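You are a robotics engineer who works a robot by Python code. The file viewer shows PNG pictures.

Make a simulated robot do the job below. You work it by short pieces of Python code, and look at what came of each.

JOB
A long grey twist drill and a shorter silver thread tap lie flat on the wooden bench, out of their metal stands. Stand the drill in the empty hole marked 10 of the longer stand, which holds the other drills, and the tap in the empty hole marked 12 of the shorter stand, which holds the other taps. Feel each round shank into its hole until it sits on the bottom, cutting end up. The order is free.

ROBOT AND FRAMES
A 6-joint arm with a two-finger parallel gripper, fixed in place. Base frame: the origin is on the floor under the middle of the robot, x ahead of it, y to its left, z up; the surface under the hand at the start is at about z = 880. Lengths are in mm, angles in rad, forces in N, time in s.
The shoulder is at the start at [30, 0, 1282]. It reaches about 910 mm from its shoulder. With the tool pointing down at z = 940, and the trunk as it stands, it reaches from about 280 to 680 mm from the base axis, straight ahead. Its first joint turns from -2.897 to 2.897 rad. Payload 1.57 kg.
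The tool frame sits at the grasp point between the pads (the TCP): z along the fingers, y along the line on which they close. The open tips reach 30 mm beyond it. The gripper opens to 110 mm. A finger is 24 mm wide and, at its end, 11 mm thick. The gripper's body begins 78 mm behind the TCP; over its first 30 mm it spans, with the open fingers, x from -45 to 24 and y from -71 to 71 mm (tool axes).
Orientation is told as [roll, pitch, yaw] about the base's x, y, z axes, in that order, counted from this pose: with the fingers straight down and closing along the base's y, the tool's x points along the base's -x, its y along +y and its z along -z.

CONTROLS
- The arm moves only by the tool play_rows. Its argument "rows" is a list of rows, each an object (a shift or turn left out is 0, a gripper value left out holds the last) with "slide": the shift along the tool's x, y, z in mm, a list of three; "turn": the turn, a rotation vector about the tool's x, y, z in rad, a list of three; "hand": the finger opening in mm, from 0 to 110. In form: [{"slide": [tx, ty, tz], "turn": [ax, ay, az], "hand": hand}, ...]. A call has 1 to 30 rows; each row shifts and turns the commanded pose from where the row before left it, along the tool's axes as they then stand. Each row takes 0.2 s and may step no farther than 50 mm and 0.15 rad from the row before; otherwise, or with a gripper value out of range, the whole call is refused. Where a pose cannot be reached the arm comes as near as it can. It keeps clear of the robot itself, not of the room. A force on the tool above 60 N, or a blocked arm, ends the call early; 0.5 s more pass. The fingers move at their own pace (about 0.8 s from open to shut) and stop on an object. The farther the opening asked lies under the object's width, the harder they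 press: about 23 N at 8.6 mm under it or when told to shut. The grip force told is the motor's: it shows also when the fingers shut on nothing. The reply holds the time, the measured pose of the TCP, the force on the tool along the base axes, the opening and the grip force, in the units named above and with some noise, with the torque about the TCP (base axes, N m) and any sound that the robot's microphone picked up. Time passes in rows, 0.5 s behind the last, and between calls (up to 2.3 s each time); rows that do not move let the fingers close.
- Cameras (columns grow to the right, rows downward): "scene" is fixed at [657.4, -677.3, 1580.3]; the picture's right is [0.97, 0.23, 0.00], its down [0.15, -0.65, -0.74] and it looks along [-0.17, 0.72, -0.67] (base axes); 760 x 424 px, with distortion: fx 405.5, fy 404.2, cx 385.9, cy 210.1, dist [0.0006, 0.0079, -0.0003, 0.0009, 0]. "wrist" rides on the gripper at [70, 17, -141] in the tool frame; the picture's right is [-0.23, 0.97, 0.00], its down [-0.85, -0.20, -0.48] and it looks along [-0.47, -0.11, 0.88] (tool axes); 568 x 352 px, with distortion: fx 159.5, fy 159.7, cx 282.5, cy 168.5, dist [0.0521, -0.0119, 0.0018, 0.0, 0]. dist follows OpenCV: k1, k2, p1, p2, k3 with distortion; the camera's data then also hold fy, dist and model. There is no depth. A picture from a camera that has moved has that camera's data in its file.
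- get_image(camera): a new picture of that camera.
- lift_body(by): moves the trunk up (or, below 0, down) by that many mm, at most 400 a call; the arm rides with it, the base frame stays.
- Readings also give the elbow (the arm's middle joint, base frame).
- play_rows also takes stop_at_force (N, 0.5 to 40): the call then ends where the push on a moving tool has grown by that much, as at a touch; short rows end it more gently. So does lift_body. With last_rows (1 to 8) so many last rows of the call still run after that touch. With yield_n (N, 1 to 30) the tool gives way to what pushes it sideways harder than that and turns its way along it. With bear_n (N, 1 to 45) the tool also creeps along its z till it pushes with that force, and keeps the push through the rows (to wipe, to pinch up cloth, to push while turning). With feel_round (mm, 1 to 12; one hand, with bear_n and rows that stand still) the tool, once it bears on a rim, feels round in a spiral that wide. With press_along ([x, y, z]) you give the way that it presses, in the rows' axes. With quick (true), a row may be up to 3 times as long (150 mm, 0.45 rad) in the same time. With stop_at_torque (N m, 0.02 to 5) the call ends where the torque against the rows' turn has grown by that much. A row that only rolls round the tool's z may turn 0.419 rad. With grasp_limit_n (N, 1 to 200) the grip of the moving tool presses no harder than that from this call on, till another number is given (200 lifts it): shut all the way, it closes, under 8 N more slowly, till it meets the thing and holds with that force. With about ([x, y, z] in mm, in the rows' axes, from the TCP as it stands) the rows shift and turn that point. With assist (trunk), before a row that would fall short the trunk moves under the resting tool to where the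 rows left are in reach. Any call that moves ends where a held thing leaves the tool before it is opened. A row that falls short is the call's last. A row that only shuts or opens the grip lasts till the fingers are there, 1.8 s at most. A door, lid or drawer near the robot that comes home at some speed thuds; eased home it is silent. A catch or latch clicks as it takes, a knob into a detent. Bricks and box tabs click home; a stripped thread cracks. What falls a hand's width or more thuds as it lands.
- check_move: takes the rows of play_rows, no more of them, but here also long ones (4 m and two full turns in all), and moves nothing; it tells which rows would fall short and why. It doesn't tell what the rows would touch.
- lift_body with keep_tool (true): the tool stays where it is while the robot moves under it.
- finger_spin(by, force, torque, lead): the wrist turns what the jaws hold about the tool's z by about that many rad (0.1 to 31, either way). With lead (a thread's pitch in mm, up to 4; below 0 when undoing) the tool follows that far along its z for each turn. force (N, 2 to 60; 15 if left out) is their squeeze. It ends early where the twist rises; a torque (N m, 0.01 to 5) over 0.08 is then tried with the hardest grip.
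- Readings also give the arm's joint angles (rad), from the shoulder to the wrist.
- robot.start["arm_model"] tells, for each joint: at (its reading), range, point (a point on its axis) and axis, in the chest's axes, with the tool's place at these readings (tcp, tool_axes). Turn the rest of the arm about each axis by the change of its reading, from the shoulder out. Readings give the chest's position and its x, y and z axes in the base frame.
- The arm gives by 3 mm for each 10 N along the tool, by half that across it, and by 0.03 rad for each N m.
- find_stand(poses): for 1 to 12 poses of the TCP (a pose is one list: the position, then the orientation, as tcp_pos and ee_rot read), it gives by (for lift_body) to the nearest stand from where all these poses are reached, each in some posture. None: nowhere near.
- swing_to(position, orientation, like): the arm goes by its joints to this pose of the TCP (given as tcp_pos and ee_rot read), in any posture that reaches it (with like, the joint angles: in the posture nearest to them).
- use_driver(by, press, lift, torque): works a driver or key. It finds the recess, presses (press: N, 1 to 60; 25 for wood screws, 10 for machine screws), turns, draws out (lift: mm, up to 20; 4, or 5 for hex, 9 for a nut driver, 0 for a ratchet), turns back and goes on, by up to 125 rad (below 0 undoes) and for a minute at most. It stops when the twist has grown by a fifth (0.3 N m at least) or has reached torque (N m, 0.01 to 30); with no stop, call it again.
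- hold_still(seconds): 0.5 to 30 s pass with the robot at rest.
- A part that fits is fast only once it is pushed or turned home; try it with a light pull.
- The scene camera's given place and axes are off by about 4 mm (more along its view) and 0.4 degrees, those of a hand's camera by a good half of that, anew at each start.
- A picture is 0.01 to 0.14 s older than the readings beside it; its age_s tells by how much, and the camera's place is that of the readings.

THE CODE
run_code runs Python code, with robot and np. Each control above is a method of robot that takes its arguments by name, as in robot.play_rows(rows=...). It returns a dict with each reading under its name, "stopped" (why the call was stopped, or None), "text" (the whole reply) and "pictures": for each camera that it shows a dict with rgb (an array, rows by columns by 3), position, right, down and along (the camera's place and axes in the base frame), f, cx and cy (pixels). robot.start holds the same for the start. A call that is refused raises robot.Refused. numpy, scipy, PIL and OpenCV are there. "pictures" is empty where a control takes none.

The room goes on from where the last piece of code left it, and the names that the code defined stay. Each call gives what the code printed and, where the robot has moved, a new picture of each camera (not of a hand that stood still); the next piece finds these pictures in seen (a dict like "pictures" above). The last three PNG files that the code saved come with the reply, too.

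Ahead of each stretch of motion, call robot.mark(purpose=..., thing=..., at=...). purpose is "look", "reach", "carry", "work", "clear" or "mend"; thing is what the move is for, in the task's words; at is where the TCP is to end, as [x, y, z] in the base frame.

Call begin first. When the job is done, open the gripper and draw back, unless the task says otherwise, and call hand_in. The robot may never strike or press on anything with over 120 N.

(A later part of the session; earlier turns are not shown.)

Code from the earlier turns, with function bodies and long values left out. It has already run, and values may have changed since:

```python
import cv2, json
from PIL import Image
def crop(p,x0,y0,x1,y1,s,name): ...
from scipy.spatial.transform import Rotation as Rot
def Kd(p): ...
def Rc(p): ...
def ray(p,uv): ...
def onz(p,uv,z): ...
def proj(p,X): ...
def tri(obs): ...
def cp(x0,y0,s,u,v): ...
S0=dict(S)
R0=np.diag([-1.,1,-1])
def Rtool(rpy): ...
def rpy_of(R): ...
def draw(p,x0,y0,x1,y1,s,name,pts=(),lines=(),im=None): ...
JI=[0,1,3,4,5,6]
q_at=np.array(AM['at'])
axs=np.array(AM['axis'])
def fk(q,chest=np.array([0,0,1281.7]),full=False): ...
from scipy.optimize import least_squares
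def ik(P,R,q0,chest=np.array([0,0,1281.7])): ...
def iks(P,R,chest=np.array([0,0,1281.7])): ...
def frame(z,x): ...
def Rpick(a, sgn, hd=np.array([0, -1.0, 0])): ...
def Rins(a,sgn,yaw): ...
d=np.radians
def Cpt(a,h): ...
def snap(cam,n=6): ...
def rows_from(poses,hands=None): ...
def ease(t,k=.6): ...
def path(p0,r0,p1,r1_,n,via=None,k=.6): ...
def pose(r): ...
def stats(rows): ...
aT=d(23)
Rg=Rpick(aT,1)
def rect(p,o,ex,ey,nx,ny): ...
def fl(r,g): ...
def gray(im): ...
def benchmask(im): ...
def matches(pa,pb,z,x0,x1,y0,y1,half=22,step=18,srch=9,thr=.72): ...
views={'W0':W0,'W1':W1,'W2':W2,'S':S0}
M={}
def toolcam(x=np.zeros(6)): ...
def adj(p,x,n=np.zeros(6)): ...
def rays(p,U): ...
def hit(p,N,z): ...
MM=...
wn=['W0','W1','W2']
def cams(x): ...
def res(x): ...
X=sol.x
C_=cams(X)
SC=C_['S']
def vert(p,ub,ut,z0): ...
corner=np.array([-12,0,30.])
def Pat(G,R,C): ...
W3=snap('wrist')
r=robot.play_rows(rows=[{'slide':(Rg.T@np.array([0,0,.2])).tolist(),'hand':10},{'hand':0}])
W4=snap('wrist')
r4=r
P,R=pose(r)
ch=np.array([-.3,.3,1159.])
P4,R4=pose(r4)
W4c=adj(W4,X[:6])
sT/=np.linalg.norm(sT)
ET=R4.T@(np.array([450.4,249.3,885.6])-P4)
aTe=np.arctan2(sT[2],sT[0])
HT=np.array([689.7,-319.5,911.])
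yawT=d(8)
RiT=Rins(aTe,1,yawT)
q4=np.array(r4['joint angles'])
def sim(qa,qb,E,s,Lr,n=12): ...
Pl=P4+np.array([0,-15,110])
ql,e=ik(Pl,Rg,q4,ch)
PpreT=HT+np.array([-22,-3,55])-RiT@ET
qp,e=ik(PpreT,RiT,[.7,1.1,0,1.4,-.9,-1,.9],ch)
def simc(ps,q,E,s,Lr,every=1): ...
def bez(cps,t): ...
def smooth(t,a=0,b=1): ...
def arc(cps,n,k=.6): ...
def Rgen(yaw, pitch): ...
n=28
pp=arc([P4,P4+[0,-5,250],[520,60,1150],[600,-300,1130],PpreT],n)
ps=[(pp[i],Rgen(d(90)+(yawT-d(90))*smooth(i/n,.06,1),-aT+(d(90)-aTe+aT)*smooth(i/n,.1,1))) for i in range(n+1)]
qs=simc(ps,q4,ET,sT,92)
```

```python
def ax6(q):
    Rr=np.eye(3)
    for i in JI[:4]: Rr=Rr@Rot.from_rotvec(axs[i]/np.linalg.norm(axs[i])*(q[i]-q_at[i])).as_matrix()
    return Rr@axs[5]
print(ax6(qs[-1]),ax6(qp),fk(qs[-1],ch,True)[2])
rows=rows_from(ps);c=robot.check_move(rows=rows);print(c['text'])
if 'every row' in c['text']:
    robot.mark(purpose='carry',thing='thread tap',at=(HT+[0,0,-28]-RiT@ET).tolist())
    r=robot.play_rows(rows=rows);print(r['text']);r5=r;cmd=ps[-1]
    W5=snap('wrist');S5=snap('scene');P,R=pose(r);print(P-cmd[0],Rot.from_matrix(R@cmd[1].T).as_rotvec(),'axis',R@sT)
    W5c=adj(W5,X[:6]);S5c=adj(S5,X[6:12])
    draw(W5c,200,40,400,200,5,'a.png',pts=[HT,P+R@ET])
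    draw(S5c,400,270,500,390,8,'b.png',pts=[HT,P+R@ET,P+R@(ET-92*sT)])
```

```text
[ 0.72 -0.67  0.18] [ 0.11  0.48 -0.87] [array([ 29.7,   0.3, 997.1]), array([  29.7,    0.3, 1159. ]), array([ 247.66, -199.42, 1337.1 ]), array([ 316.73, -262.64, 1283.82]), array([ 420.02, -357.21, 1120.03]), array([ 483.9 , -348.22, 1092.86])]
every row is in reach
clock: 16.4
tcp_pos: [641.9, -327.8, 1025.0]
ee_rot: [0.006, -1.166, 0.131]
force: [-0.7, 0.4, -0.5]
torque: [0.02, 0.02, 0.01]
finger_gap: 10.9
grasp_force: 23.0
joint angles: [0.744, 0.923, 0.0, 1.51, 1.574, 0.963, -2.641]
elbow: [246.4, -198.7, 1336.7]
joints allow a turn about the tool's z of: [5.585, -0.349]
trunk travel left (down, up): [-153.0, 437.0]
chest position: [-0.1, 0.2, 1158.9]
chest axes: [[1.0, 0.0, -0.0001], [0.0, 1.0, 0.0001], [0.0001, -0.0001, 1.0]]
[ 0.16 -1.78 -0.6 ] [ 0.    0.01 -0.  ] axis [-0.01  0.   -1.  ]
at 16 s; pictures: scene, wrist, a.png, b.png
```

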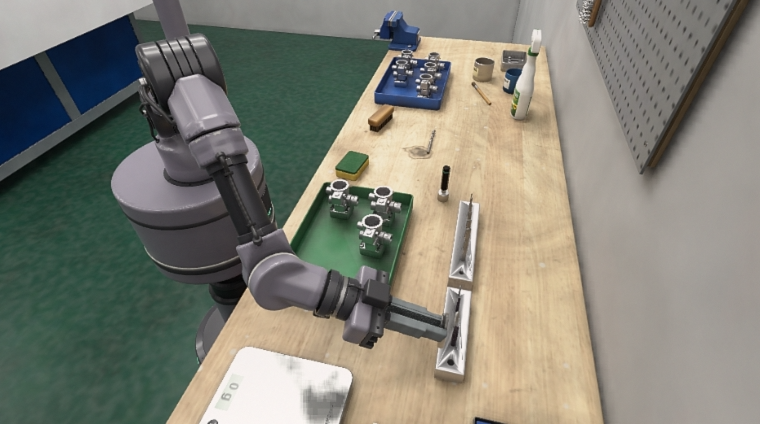

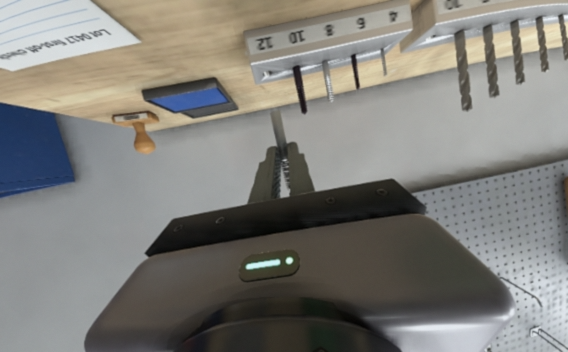

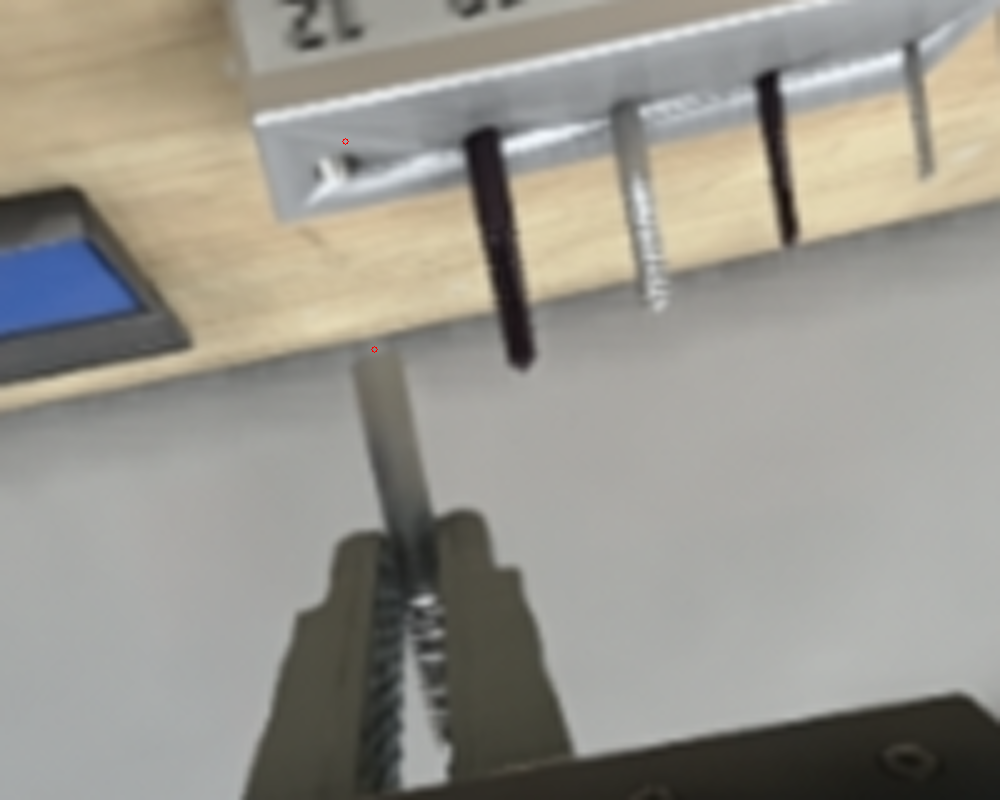

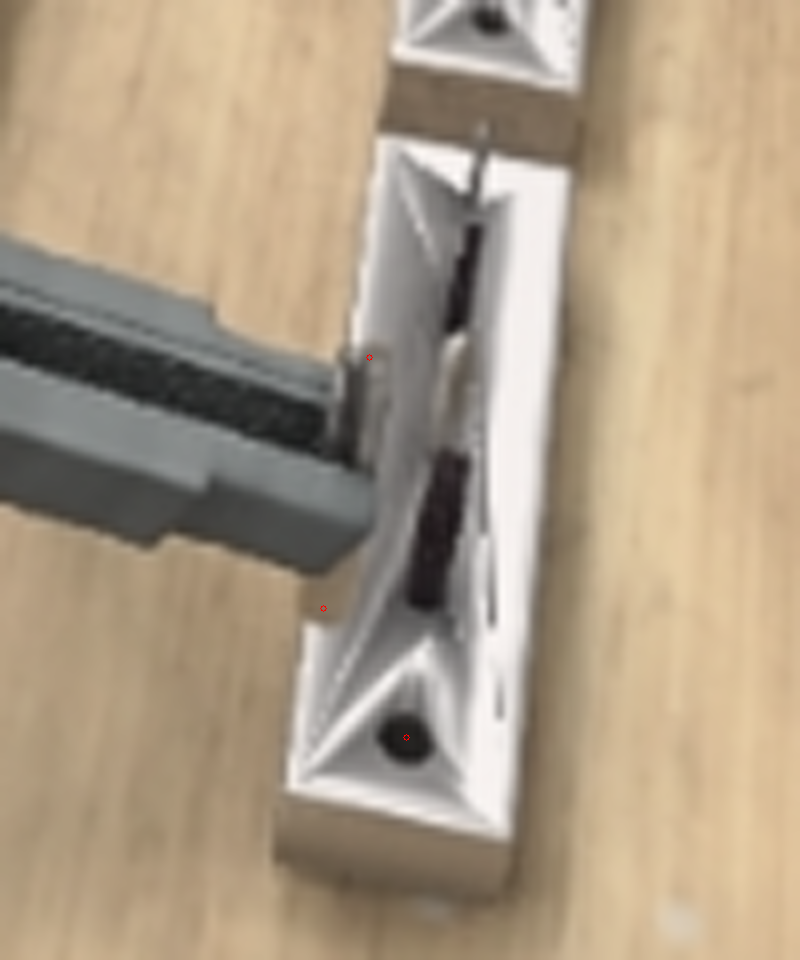

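```python
W5=snap('wrist',16);W5c=adj(W5,X[:6])
draw(W5c,235,20,315,100,12,'a.png')
draw(W5c,380,0,568,120,6,'b.png')
draw(SC,428,345,474,390,20,'c.png')
print(W5['position'],R.T@(W5['position']-P))
```

```text
[ 483.8 -333.2 1016.2] [  70.1    16.15 -141.17]
at 16 s; pictures: a.png, b.png, c.png
```

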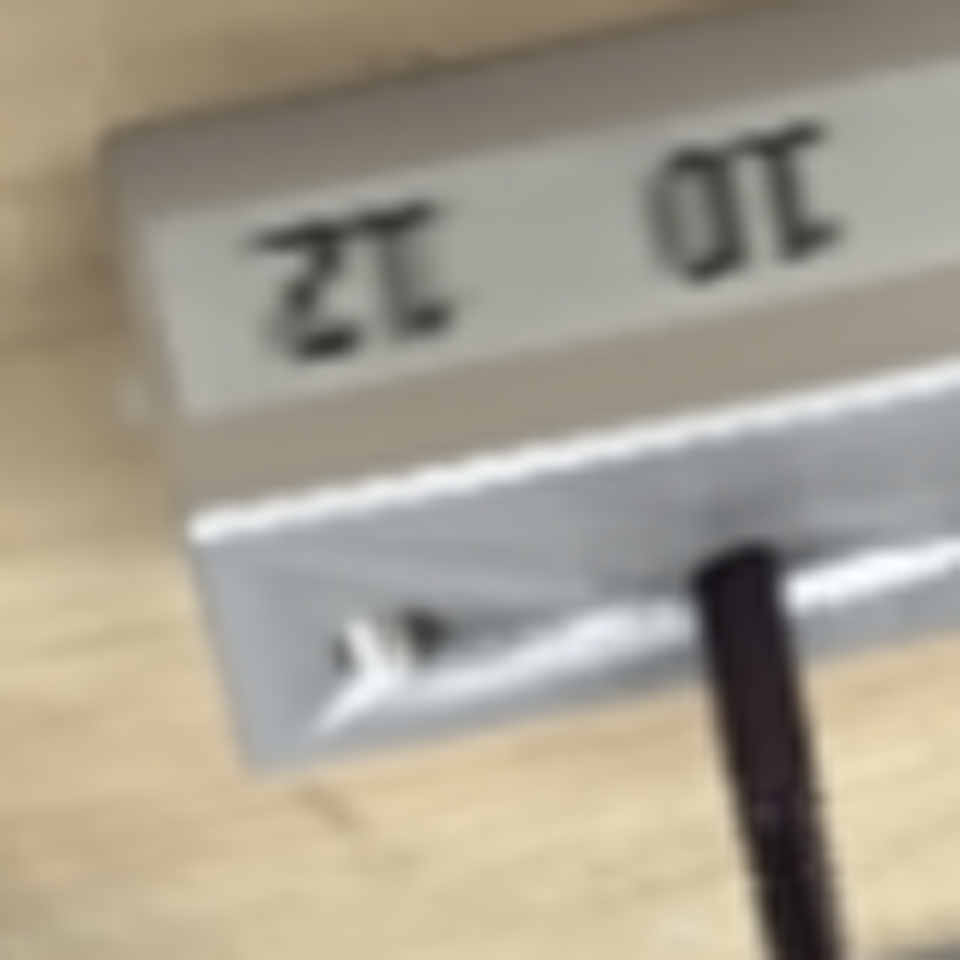

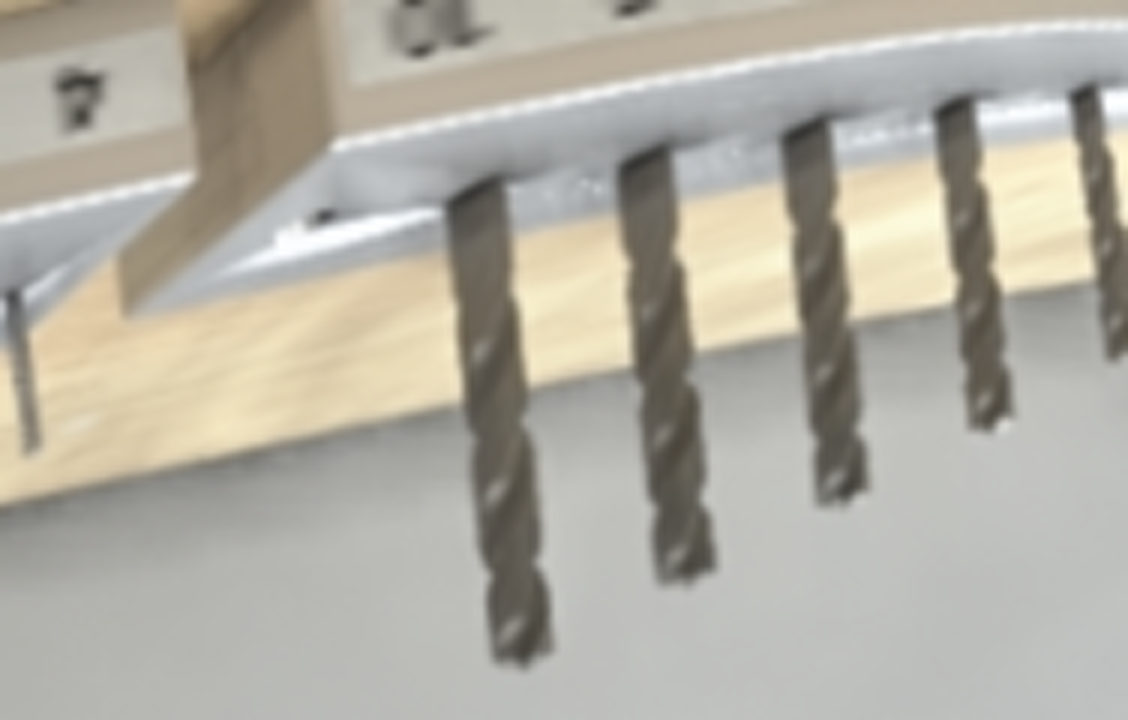

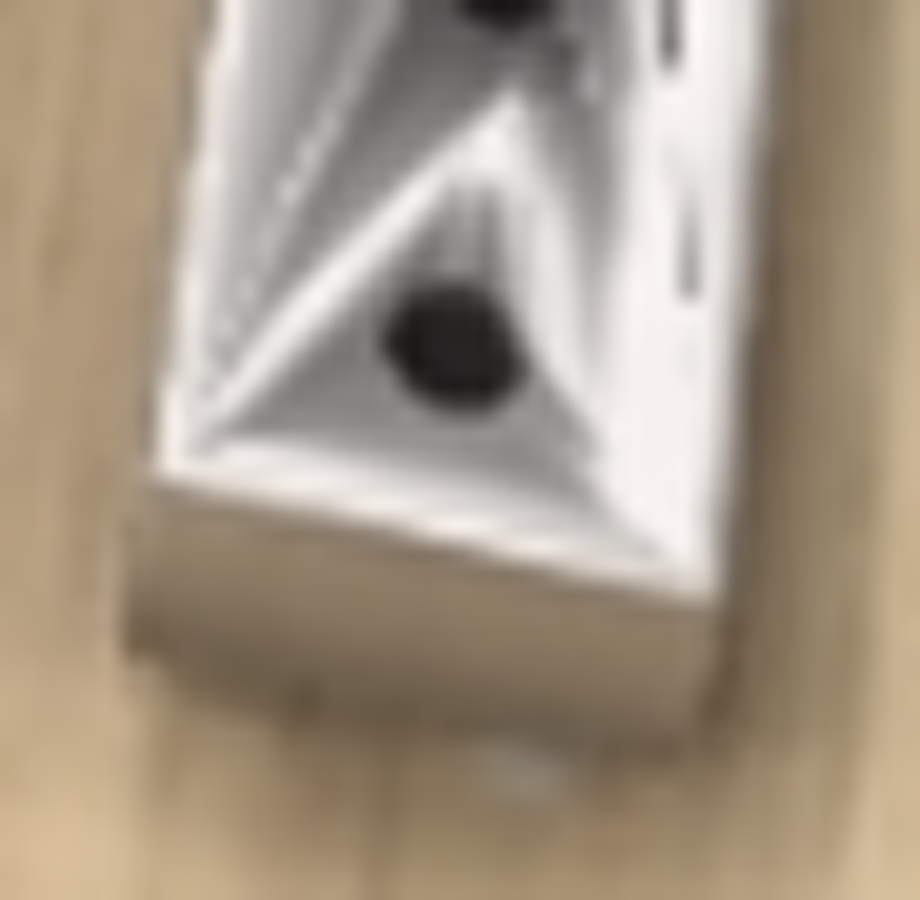

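```python
A=lambda u,v:cp(235,20,12,u,v);B=lambda u,v:cp(380,0,6,u,v);Cc=lambda u,v:cp(428,345,20,u,v)
PF={'hole12':{'S':Cc(455,348),'W5':A(390,642)},
'sNLt':{'S':Cc(152,475),'W5':A(187,522)},'sNRt':{'S':Cc(717,603),'W5':A(250,778)},'sNLb':{'S':Cc(122,655),'W5':A(103,135)},
'sFLt':{'S':cp(425,280,9,201,60),'W5':B(195,173)},
'lNLt':{'S':cp(425,185,9,217,827),'W5':B(335,143)},'lNRt':{'S':cp(425,185,9,427,868),'W5':B(125,318)},
'hole10':{'S':cp(425,185,9,325,787),'W5':B(308,225)},
'lFRt':{'S':cp(425,185,9,487,168),'W2':cp(20,0,7,178,300)}}
views['W5']=W5;views['W3']=W3
cc={'S':SC,'W5':W5c,'W2':C_['W2']}
for k,v in PF.items(): print(k,tri([(cc[n],u) for n,u in v.items()]))
M['S','W5']=matches(SC,W5c,879,500,950,-600,-100,half=18,step=14,thr=.65);print(len(M['S','W5']),[ (m[3][:2],m[4][:2]) for m in M['S','W5']][:30])
outs=[rect(p,[520,-200,879],[1/1.5,0,0],[0,-1/1.5,0],560,500) for p in(SC,W5c)]
Image.fromarray(np.hstack(outs)).save('a.png')
```

```text
hole12 (array([ 689.55, -322.7 ,  916.39]), [np.float64(0.08283026673866173), np.float64(0.0828302667387459)])
sNLt (array([ 665.76, -339.24,  915.18]), [np.float64(0.09559304387945361), np.float64(0.09559304387961197)])
sNRt (array([ 713.5 , -339.95,  915.75]), [np.float64(0.13108552126932646), np.float64(0.13108552126926165)])
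sNLb (array([ 665.98, -339.52,  883.73]), [np.float64(0.7310419545860944), np.float64(0.7310419545861262)])
sFLt (array([ 665.56, -164.48,  916.16]), [np.float64(0.8967511893145051), np.float64(0.8967511893144535)])
lNLt (array([ 666.31, -138.62,  915.85]), [np.float64(0.930243167976268), np.float64(0.9302431679761161)])
lNRt (array([ 713.64, -139.01,  915.8 ]), [np.float64(0.3667322251705051), np.float64(0.3667322251704538)])
hole10 (array([ 689.02, -121.78,  917.02]), [np.float64(0.4315584235611117), np.float64(0.4315584235608998)])
lFRt (array([712.95, 114.6 , 910.18]), [np.float64(0.2978621397354064), np.float64(0.2978621397354419)])
11 [(array([ 667., -377.]), array([ 6.05, -1.97])), (array([ 681., -377.]), array([ 6.28, -1.94])), (array([ 695., -377.]), array([ 6.78, -1.86])), (array([ 709., -377.]), array([ 7.01, -4.74])), (array([ 821., -349.]), array([ 8.02, -2.83])), (array([ 821., -335.]), array([ 8.35, -1.72])), (array([ 849., -335.]), array([ 8.4 , -1.81])), (array([ 821., -321.]), array([ 8.33, -1.72])), (array([ 849., -321.]), array([ 8.31, -1.88])), (array([ 863., -321.]), array([ 8.5 , -2.11])), (array([ 821., -307.]), array([ 8.15, -1.41]))]
at 16 s; pictures: a.png
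```

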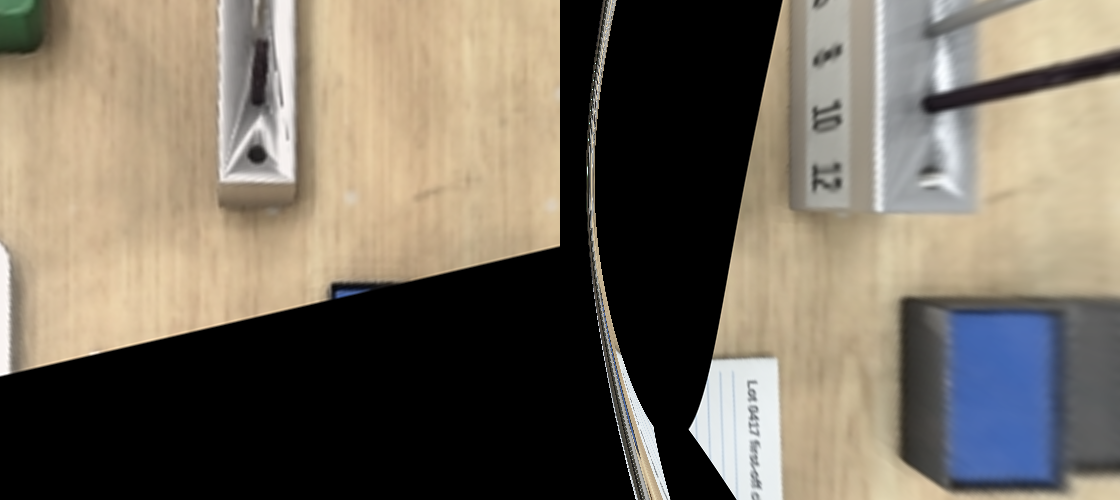

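```python
views['W3']=W3
M['W2','W3']=matches(C_['W2'],adj(W3,X[:6]),879,255,760,-100,700);M['S','W3']=matches(SC,adj(W3,X[:6]),879,255,760,-100,700)
M['S','W5']=matches(SC,W5c,882.5,500,950,-600,-100,half=18,step=14,thr=.65);print(len(M['S','W5']),np.median([m[4] for m in M['S','W5']],0))
PF['lFRt']={'S':cp(425,185,9,487,168),'W2':cp(20,0,7,178,300)}
KP=[('S',P+R@(ET-92*sT),cp(400,270,8,366,352),1.2),('S',P+R@ET,cp(400,270,8,322,605),1.0)]
def solve(wn_,x0=None):
    global wn,MM
    wn=wn_
    MM={k:(rays(views[k[0]],[m[0] for m in v]),rays(views[k[1]],[m[1] for m in v]),np.array([m[2] for m in v])) for k,v in M.items() if v}
    def res2(x):
        c=cams(x);out=[res(x),[(882+x[12]-879.7)/.6]]
        for k,v in PF.items():
            Xp,_=tri([(c[n],u) for n,u in v.items()])
            for n,u in v.items(): out.append((proj(c[n],Xp)[0]-u)/.5)
        for n,Xp,u,s in KP: out.append((proj(c[n],Xp)[0]-u)/s)
        return np.concatenate(out)
    s=least_squares(res2,np.zeros(13+6*len(wn)),loss='soft_l1',x_scale=np.r_[[1,1,1,.003,.003,.003]*2,1,[1,1,1,.003,.003,.003]*len(wn)])
    return s
sol=solve(['W0','W1','W2','W3','W5']);X=sol.x;C_=cams(X);SC=C_['S'];zb=882+X[12]
np.set_printoptions(precision=3,suppress=True)
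print(X[:13],'\n',X[13:].reshape(-1,6),np.std(sol.fun),sol.fun[-4:])
np.set_printoptions(precision=2,suppress=True)
for k,v in PF.items(): print(k,tri([(C_[n],u) for n,u in v.items()])[0])
TC=toolcam(X[:6])
def rodlines(E,s,rad,L,campos):
    n=np.cross(s,campos-E);n/=np.linalg.norm(n)
    u=np.cross(s,[0,1,0] if abs(s[1])<.9 else [1,0,0]);u/=np.linalg.norm(u);v=np.cross(s,u)
    return [[E+k*rad*n,E+k*rad*n-s*L] for k in(1,-1)]+[[E+rad*(np.cos(t)*u+np.sin(t)*v) for t in np.linspace(0,2*np.pi,25)]]
draw(TC,255,95,315,175,12,'a.png',im=W5['rgb'],lines=rodlines(ET,sT,6,50,TC['position']))
draw(TC,255,95,315,175,12,'b.png',im=W4['rgb'],lines=rodlines(ET,sT,6,50,TC['position']))
```

```text
34 [ 0.19 -0.17  0.  ]
[-1.202 -0.507 -0.69  -0.001 -0.    -0.001  1.199 -0.311 -5.436 -0.004
  0.002  0.002 -2.363] 
 [[-0.143  0.47  -0.221 -0.002 -0.    -0.001]
 [-0.033  0.664  0.261 -0.002  0.    -0.   ]
 [ 0.267 -0.075  0.469  0.001  0.     0.001]
 [ 0.399  0.22  -0.842  0.001 -0.001  0.001]
 [ 0.016 -0.672 -0.384  0.     0.001  0.   ]] 0.36346088030909285 [-0.208  0.274 -0.476 -0.131]
hole12 [ 690.84 -321.97  913.56]
sNLt [ 666.77 -338.8   912.25]
sNRt [ 715.01 -339.53  913.08]
sNLb [ 666.99 -338.99  880.13]
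sFLt [ 666.28 -160.9   913.  ]
lNLt [ 666.95 -134.69  912.73]
lNRt [ 714.9  -135.25  912.86]
hole10 [ 689.9  -117.72  914.04]
lFRt [713.95 114.2  912.44]
at 16 s; pictures: a.png, b.png
```

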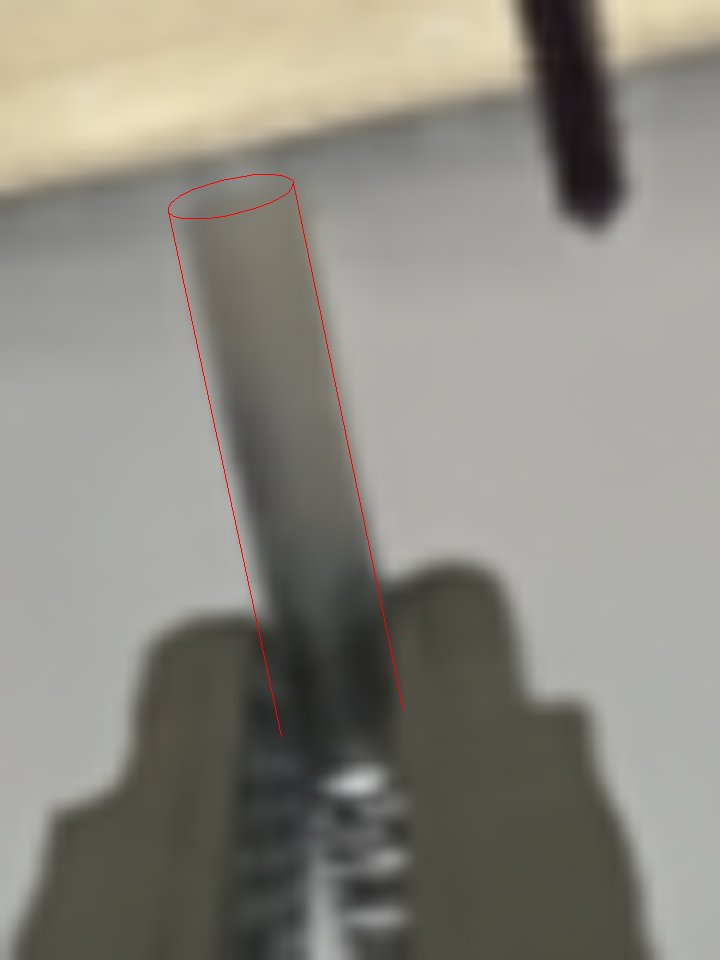

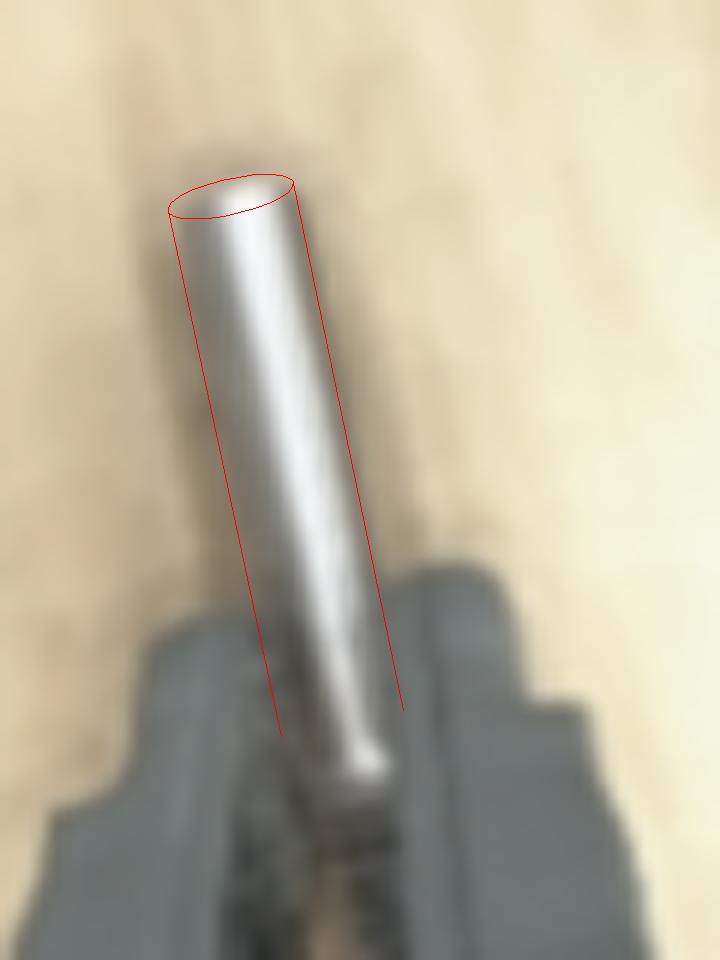

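```python
ET=ET+np.array([0,.6,0])
HT=np.array([690.8,-322.0,912.5])
P,R=pose(r5)
Pt=HT+np.array([0,0,5])-RiT@ET
ps=path(P,R,Pt,RiT,7,via=[Pt+[-2,0,30]],k=.8)
r=robot.play_rows(rows=rows_from(ps));print(r['text']);r6=r
P,R=pose(r);np.set_printoptions(precision=3,suppress=True);print('shank',P+R@ET,'axis',R@sT)
W6=snap('wrist',12);S6=snap('scene',12);W6c=adj(W6,X[:6]);S6c=adj(S6,X[6:12])
def circ(c,rad): return [np.array(c)+rad*np.array([np.cos(t),np.sin(t),0]) for t in np.linspace(0,2*np.pi,25)]
draw(W6c,240,70,330,160,11,'a.png')
draw(W6c,240,70,330,160,11,'b.png',lines=rodlines(P+R@ET,R@sT,5.7,40,W6c['position'])+[circ(HT,6.5)])
draw(S6c,428,315,478,385,14,'c.png',lines=rodlines(P+R@ET,R@sT,5.7,92,S6c['position'])+[circ(HT,6.5)])
```

```text
clock: 18.1
tcp_pos: [664.9, -325.0, 977.9]
ee_rot: [-0.007, -1.176, 0.145]
force: [0.5, 1.0, -0.5]
torque: [-0.02, -0.01, -0.01]
finger_gap: 10.9
grasp_force: 22.6
joint angles: [0.712, 1.061, 0.0, 1.403, 1.641, 0.958, -2.698]
elbow: [273.1, -207.5, 1293.7]
joints allow a turn about the tool's z of: [5.585, -0.175]
trunk travel left (down, up): [-153.0, 437.0]
chest position: [-0.1, 0.2, 1158.9]
chest axes: [[1.0, 0.0, -0.0002], [0.0, 1.0, 0.0001], [0.0002, -0.0001, 1.0]]
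shank [ 691.056 -321.04   918.41 ] axis [ 0.005 -0.002 -1.   ]
at 18 s; pictures: scene, wrist, a.png, b.png, c.png
```

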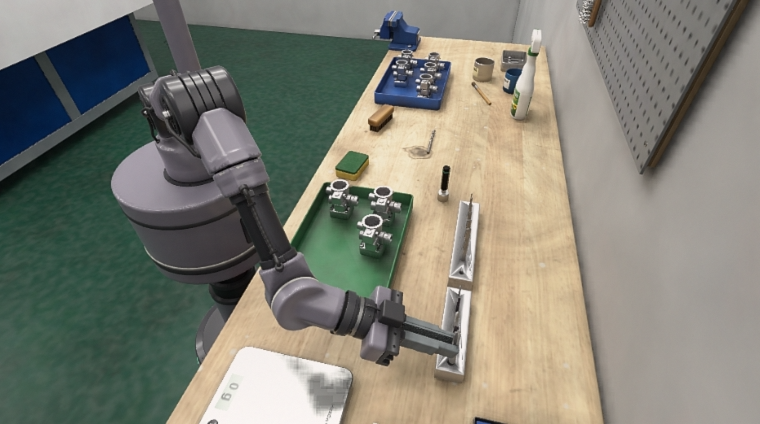

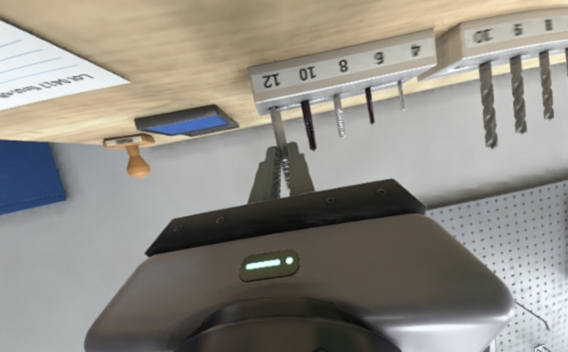

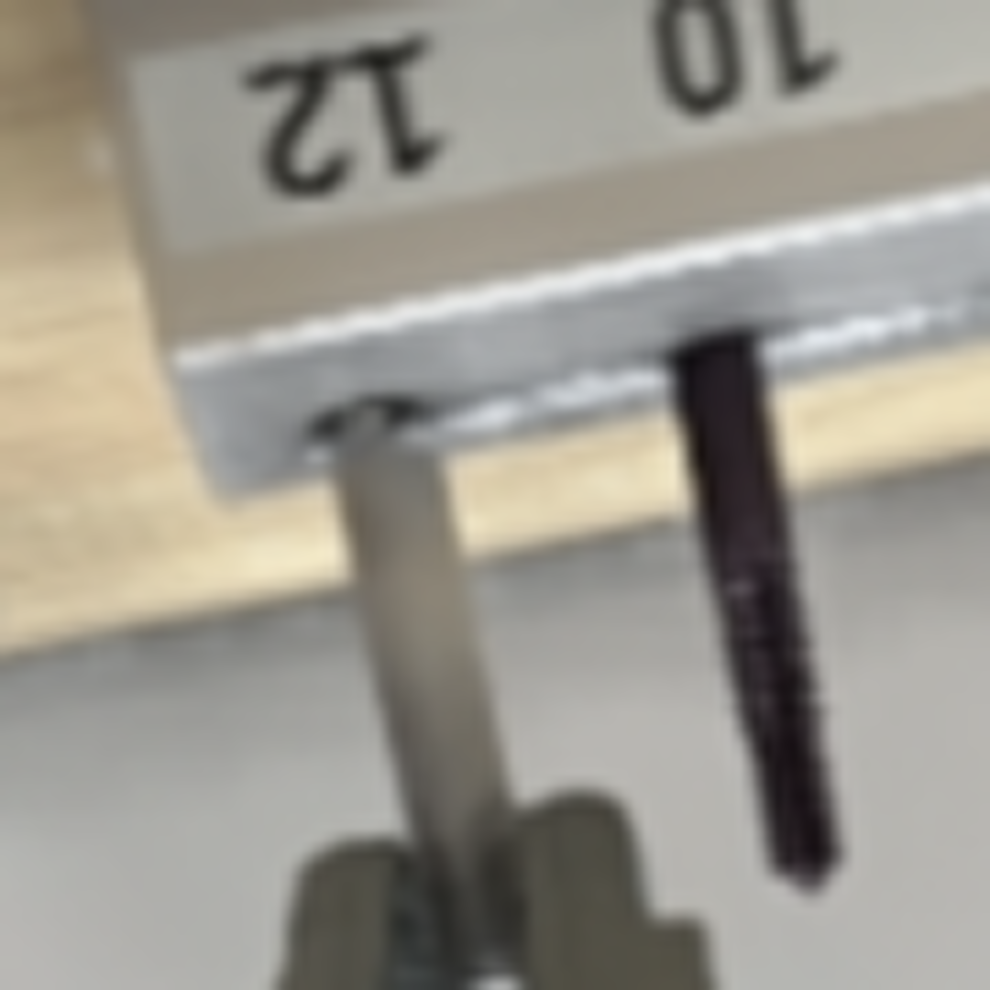

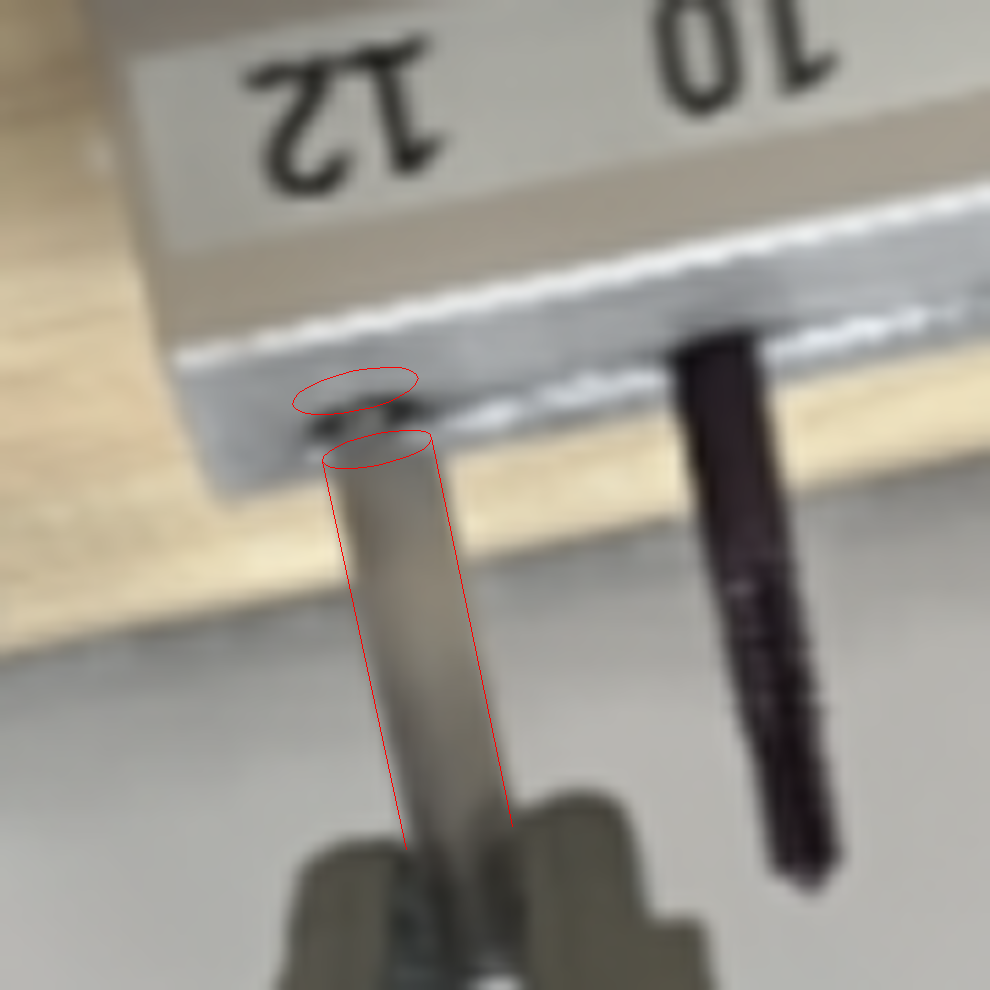

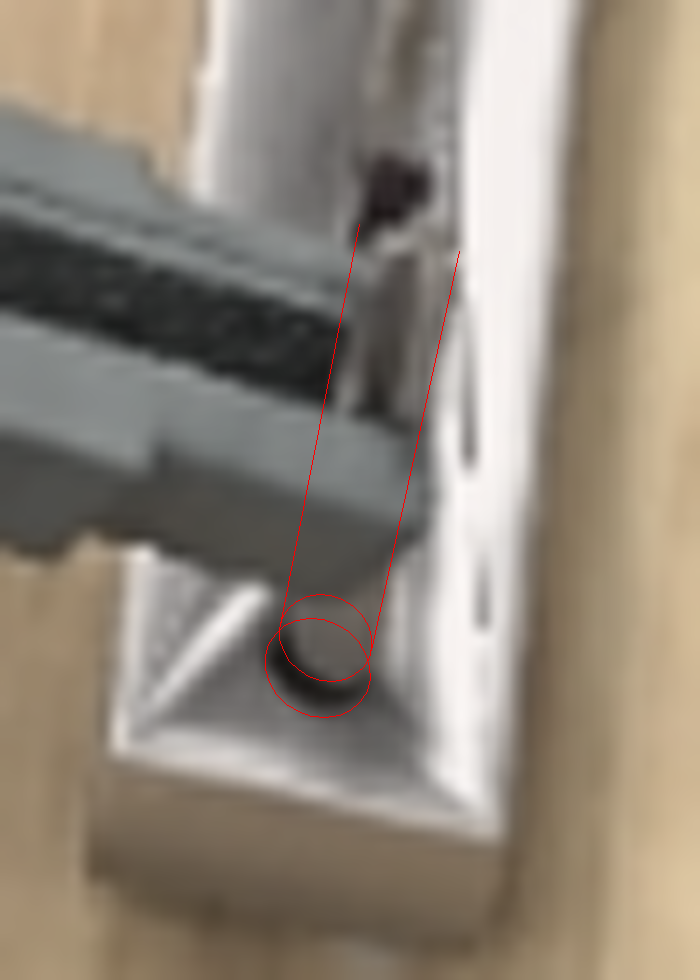

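```python
robot.mark(purpose='work',thing='thread tap into hole 12',at=(P+np.array([0,-1.3,-32])).tolist())
def wrow(R,v,**k): return dict(slide=(R.T@np.array(v,float)).tolist(),**k)
rows=[wrow(R,[-.1,-1.0,-.5]),wrow(R,[0,-.4,-.8])]+[wrow(R,[0,0,-1.0])]*5+[wrow(R,[0,0,-1.6])]*19
r=robot.play_rows(rows=rows,stop_at_force=3.5);print(r['text']);r7=r
P,R=pose(r);print('shank',P+R@ET,'axis',R@sT)
W7=snap('wrist',8);S7=snap('scene',8);W7c=adj(W7,X[:6]);S7c=adj(S7,X[6:12])
draw(W7c,240,80,330,170,11,'a.png')
draw(S7c,428,315,478,385,14,'c.png',lines=rodlines(P+R@ET,R@sT,5.7,92,S6c['position'])[:2])
```

```text
clock: 20.4
tcp_pos: [663.8, -325.8, 972.9]
ee_rot: [-0.009, -1.176, 0.147]
force: [-0.6, -0.5, 1.2]
torque: [0.02, -0.04, 0.01]
finger_gap: 10.9
grasp_force: 23.0
joint angles: [0.716, 1.073, 0.0, 1.393, 1.641, 0.962, -2.705]
elbow: [271.6, -208.5, 1291.0]
joints allow a turn about the tool's z of: [5.585, -0.175]
trunk travel left (down, up): [-153.0, 437.0]
chest position: [-0.3, 0.3, 1158.9]
chest axes: [[1.0, 0.0, 0.0], [0.0, 1.0, 0.0], [0.0, 0.0, 1.0]]
stopped in row 9: the force on the tool changed by as much as was asked; the commanded pose now lies on the row's line, as far along as the tool got
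shank [ 689.962 -321.882  913.41 ] axis [ 0.005 -0.003 -1.   ]
at 20 s; pictures: scene, wrist, a.png, c.png
```

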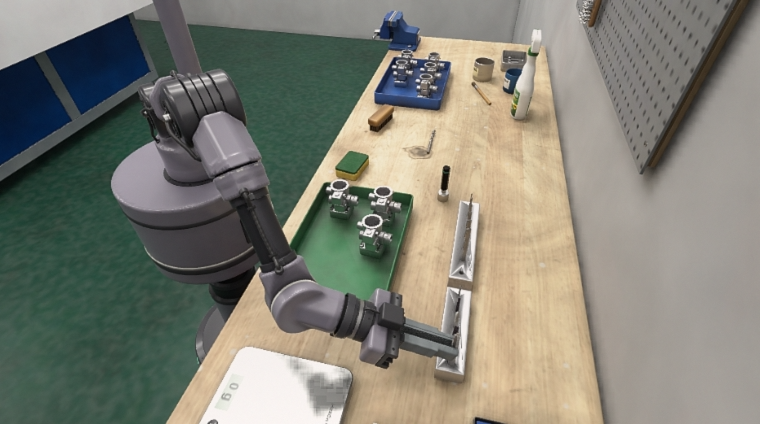

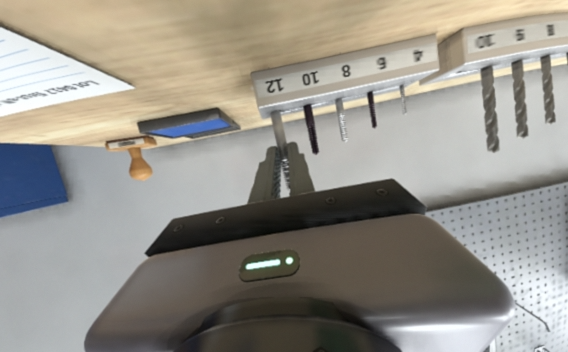

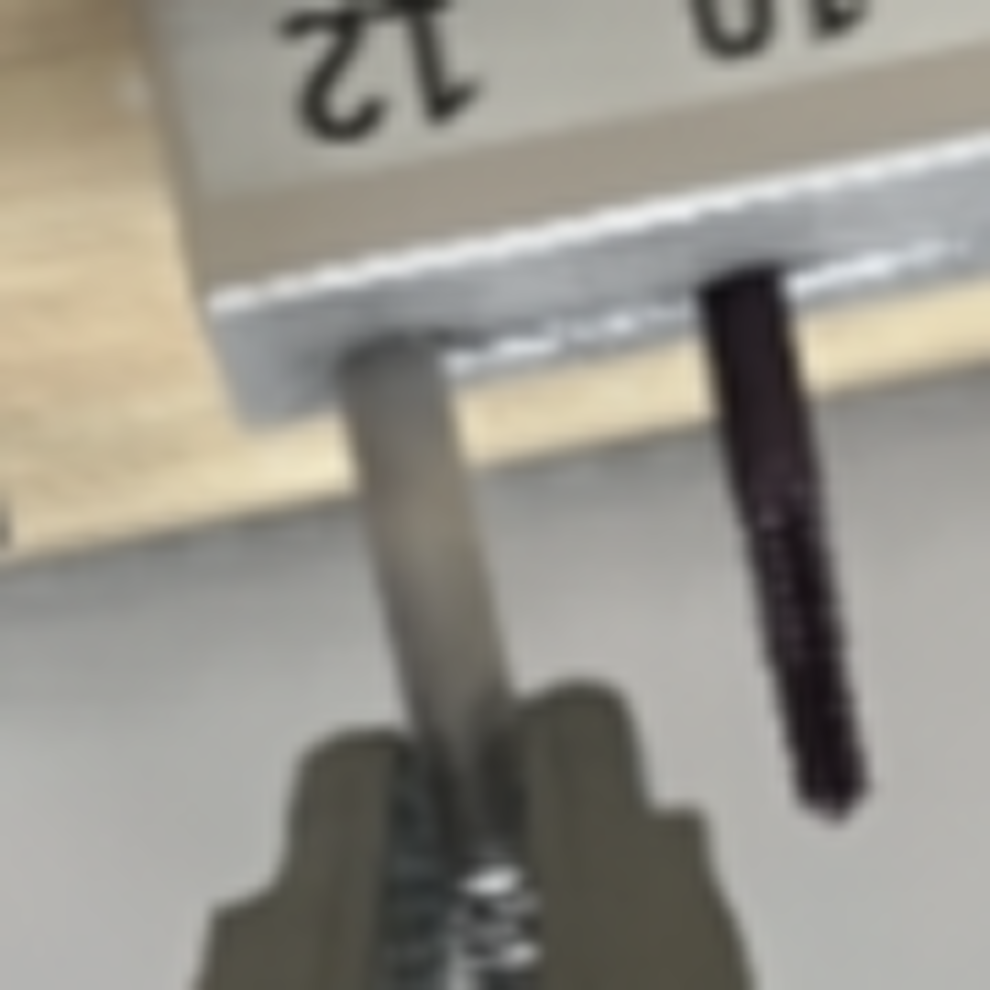

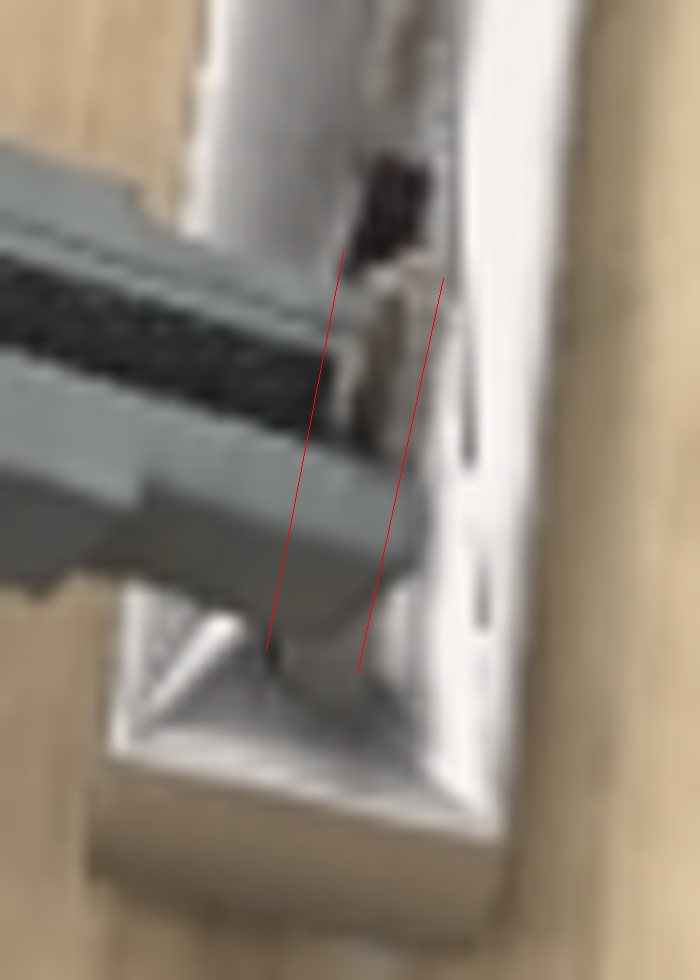

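```python
dn=(R.T@np.array([0,0,-1.])).tolist()
r=robot.play_rows(rows=[{'slide':[0,0,0]}]*3,bear_n=9,feel_round=3,press_along=dn);print(r['text']);r8=r
P,R=pose(r);print('shank',P+R@ET,'axis',R@sT)
W8=snap('wrist',8);S8=snap('scene',8);W8c=adj(W8,X[:6]);S8c=adj(S8,X[6:12])
draw(W8c,240,90,330,180,11,'a.png')
draw(S8c,428,315,478,385,14,'c.png',lines=rodlines(P+R@ET,R@sT,5.7,92,S6c['position'])[:2])
```

```text
clock: 30.4
tcp_pos: [665.9, -325.4, 959.4]
ee_rot: [0.006, -1.229, 0.137]
force: [-1.9, 0.1, -0.8]
mean force: [-0.07, -0.24, 6.46]
torque: [0.04, 0.04, -0.01]
finger_gap: 10.7
grasp_force: 22.9
joint angles: [0.716, 1.129, 0.0, 1.37, 1.682, 1.028, -2.784]
elbow: [273.6, -213.7, 1275.2]
joints allow a turn about the tool's z of: [5.76, -0.175]
the tool went since the first touch: [3.7, 1.4, -12.1]
trunk travel left (down, up): [-153.0, 437.0]
chest position: [-0.8, 0.4, 1158.9]
chest axes: [[1.0, 0.0, 0.0005], [0.0, 1.0, 0.0], [-0.0005, 0.0, 1.0]]
stopped in row 3: it sank and bears again, or is held from two sides; the commanded pose is now the measured one
shank [ 695.082 -320.616  901.397] axis [ 0.056  0.01  -0.998]
at 30 s; pictures: scene, wrist, a.png, c.png
```

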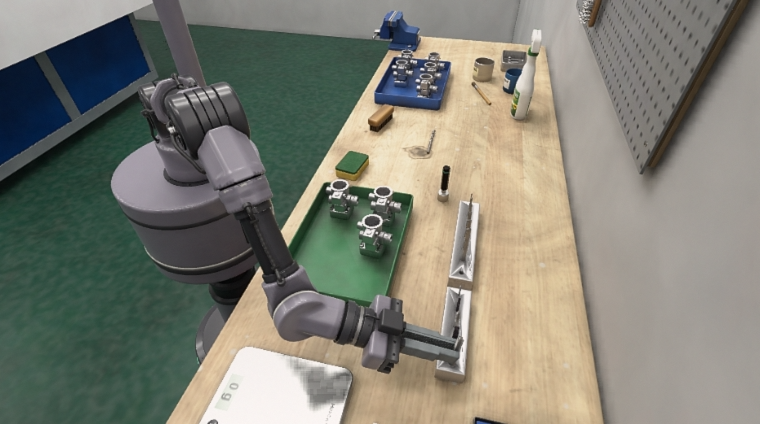

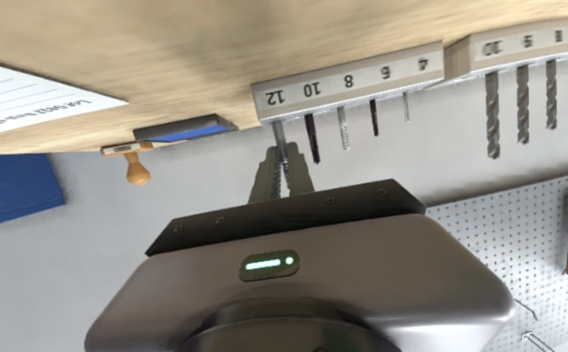

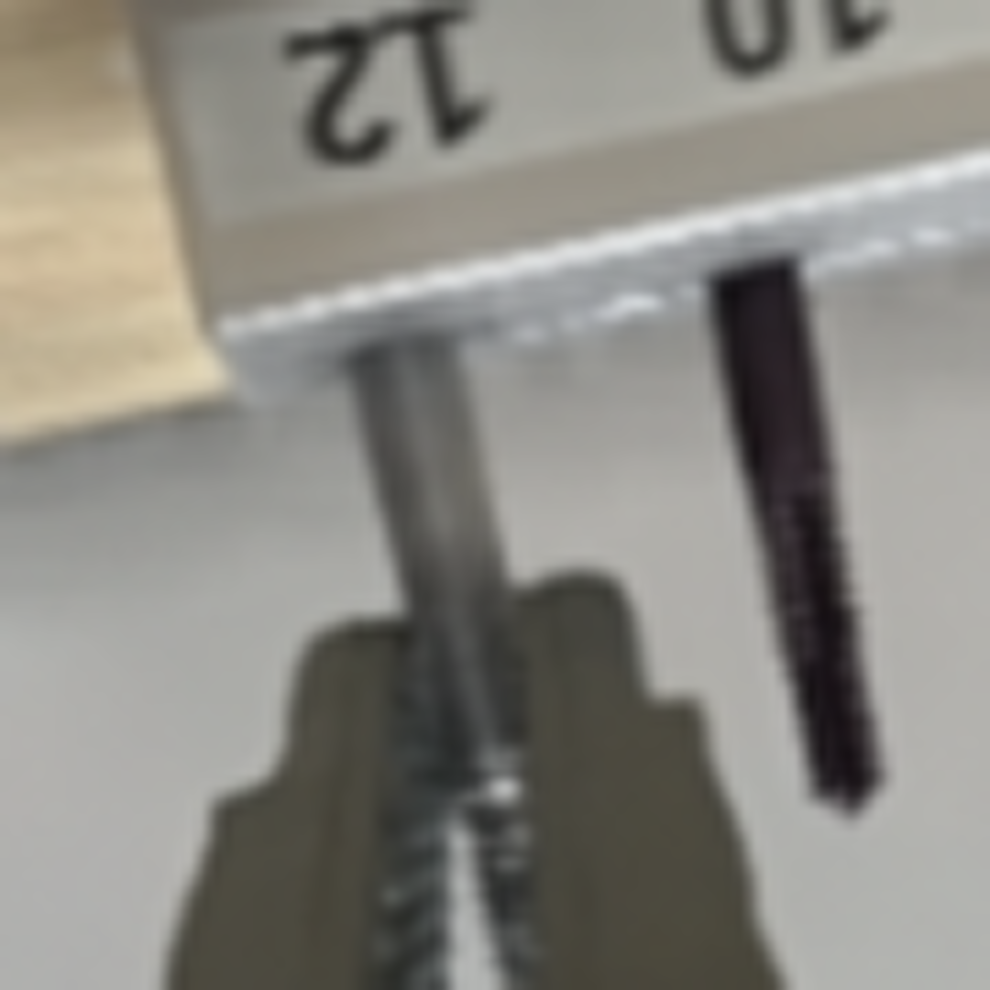

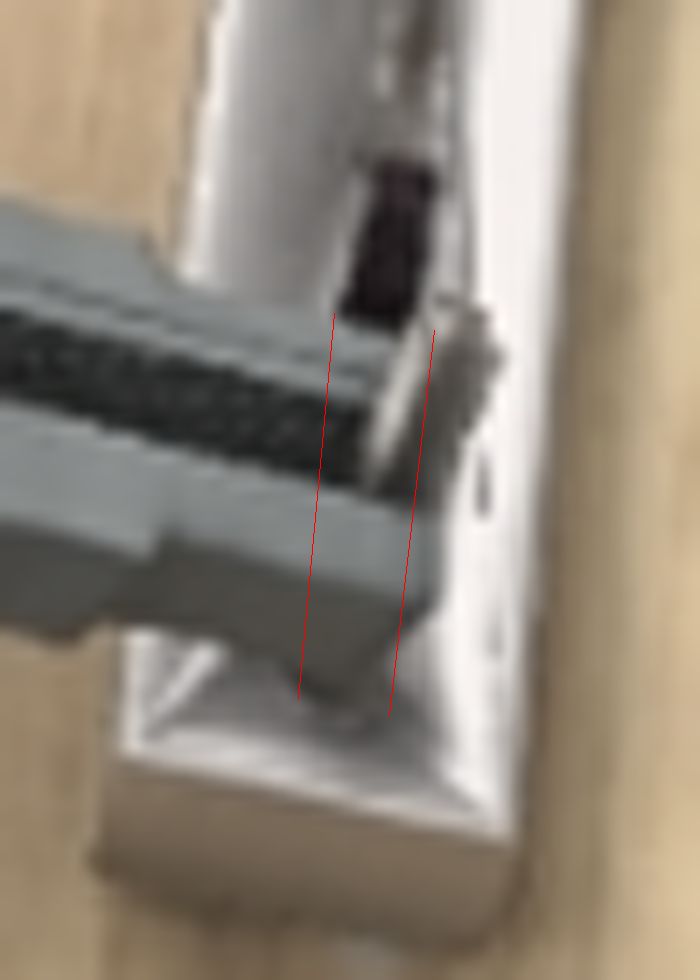

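```python
S8=snap('scene',20);W8=snap('wrist',16);W8c=adj(W8,X[:6]);S8c=adj(S8,X[6:12])
outs=[rect(adj(p,X[6:12]),[650,-322,1010],[1/7,0,0],[0,0,-1/7],500,900) for p in(S7,S8)]
im=np.hstack(outs).copy()
for k in range(2):
    for x in range(660,720,10): 
        for y0 in range(0,900,70): cv2.line(im,(k*500+(x-650)*7,y0-3),(k*500+(x-650)*7,y0+3),(255,0,0),1);cv2.line(im,(k*500+(x-650)*7-3,y0),(k*500+(x-650)*7+3,y0),(255,0,0),1)
Image.fromarray(im).save('a.png')
outs=[rect(adj(p,X[6:12]),[650,-140,913],[1/4,0,0],[0,-1/4,0],330,900) for p in(S0,S7,S8)]
im=np.hstack(outs).copy()
for k in range(3):
    for x in (666.7,714.9): cv2.line(im,(k*330+int((x-650)*4),0),(k*330+int((x-650)*4),900),(255,0,0),1)
Image.fromarray(im).save('b.png')
a1=cv2.resize(W7['rgb'][100:200,255:315],None,fx=9,fy=9,interpolation=cv2.INTER_CUBIC);a2=cv2.resize(W8['rgb'][100:200,255:315],None,fx=9,fy=9,interpolation=cv2.INTER_CUBIC)
Image.fromarray((255*(np.hstack([a1,a2])/255.)**.7).astype(np.uint8)).save('c.png')
CTt=ET-sT*53
for r_ in(r7,r8):
    P,R=pose(r_);print(P+R@CTt)
```

```text
[ 689.715 -321.731  966.409]
[ 692.097 -321.152  954.31 ]
at 30 s; pictures: a.png, b.png, c.png
```

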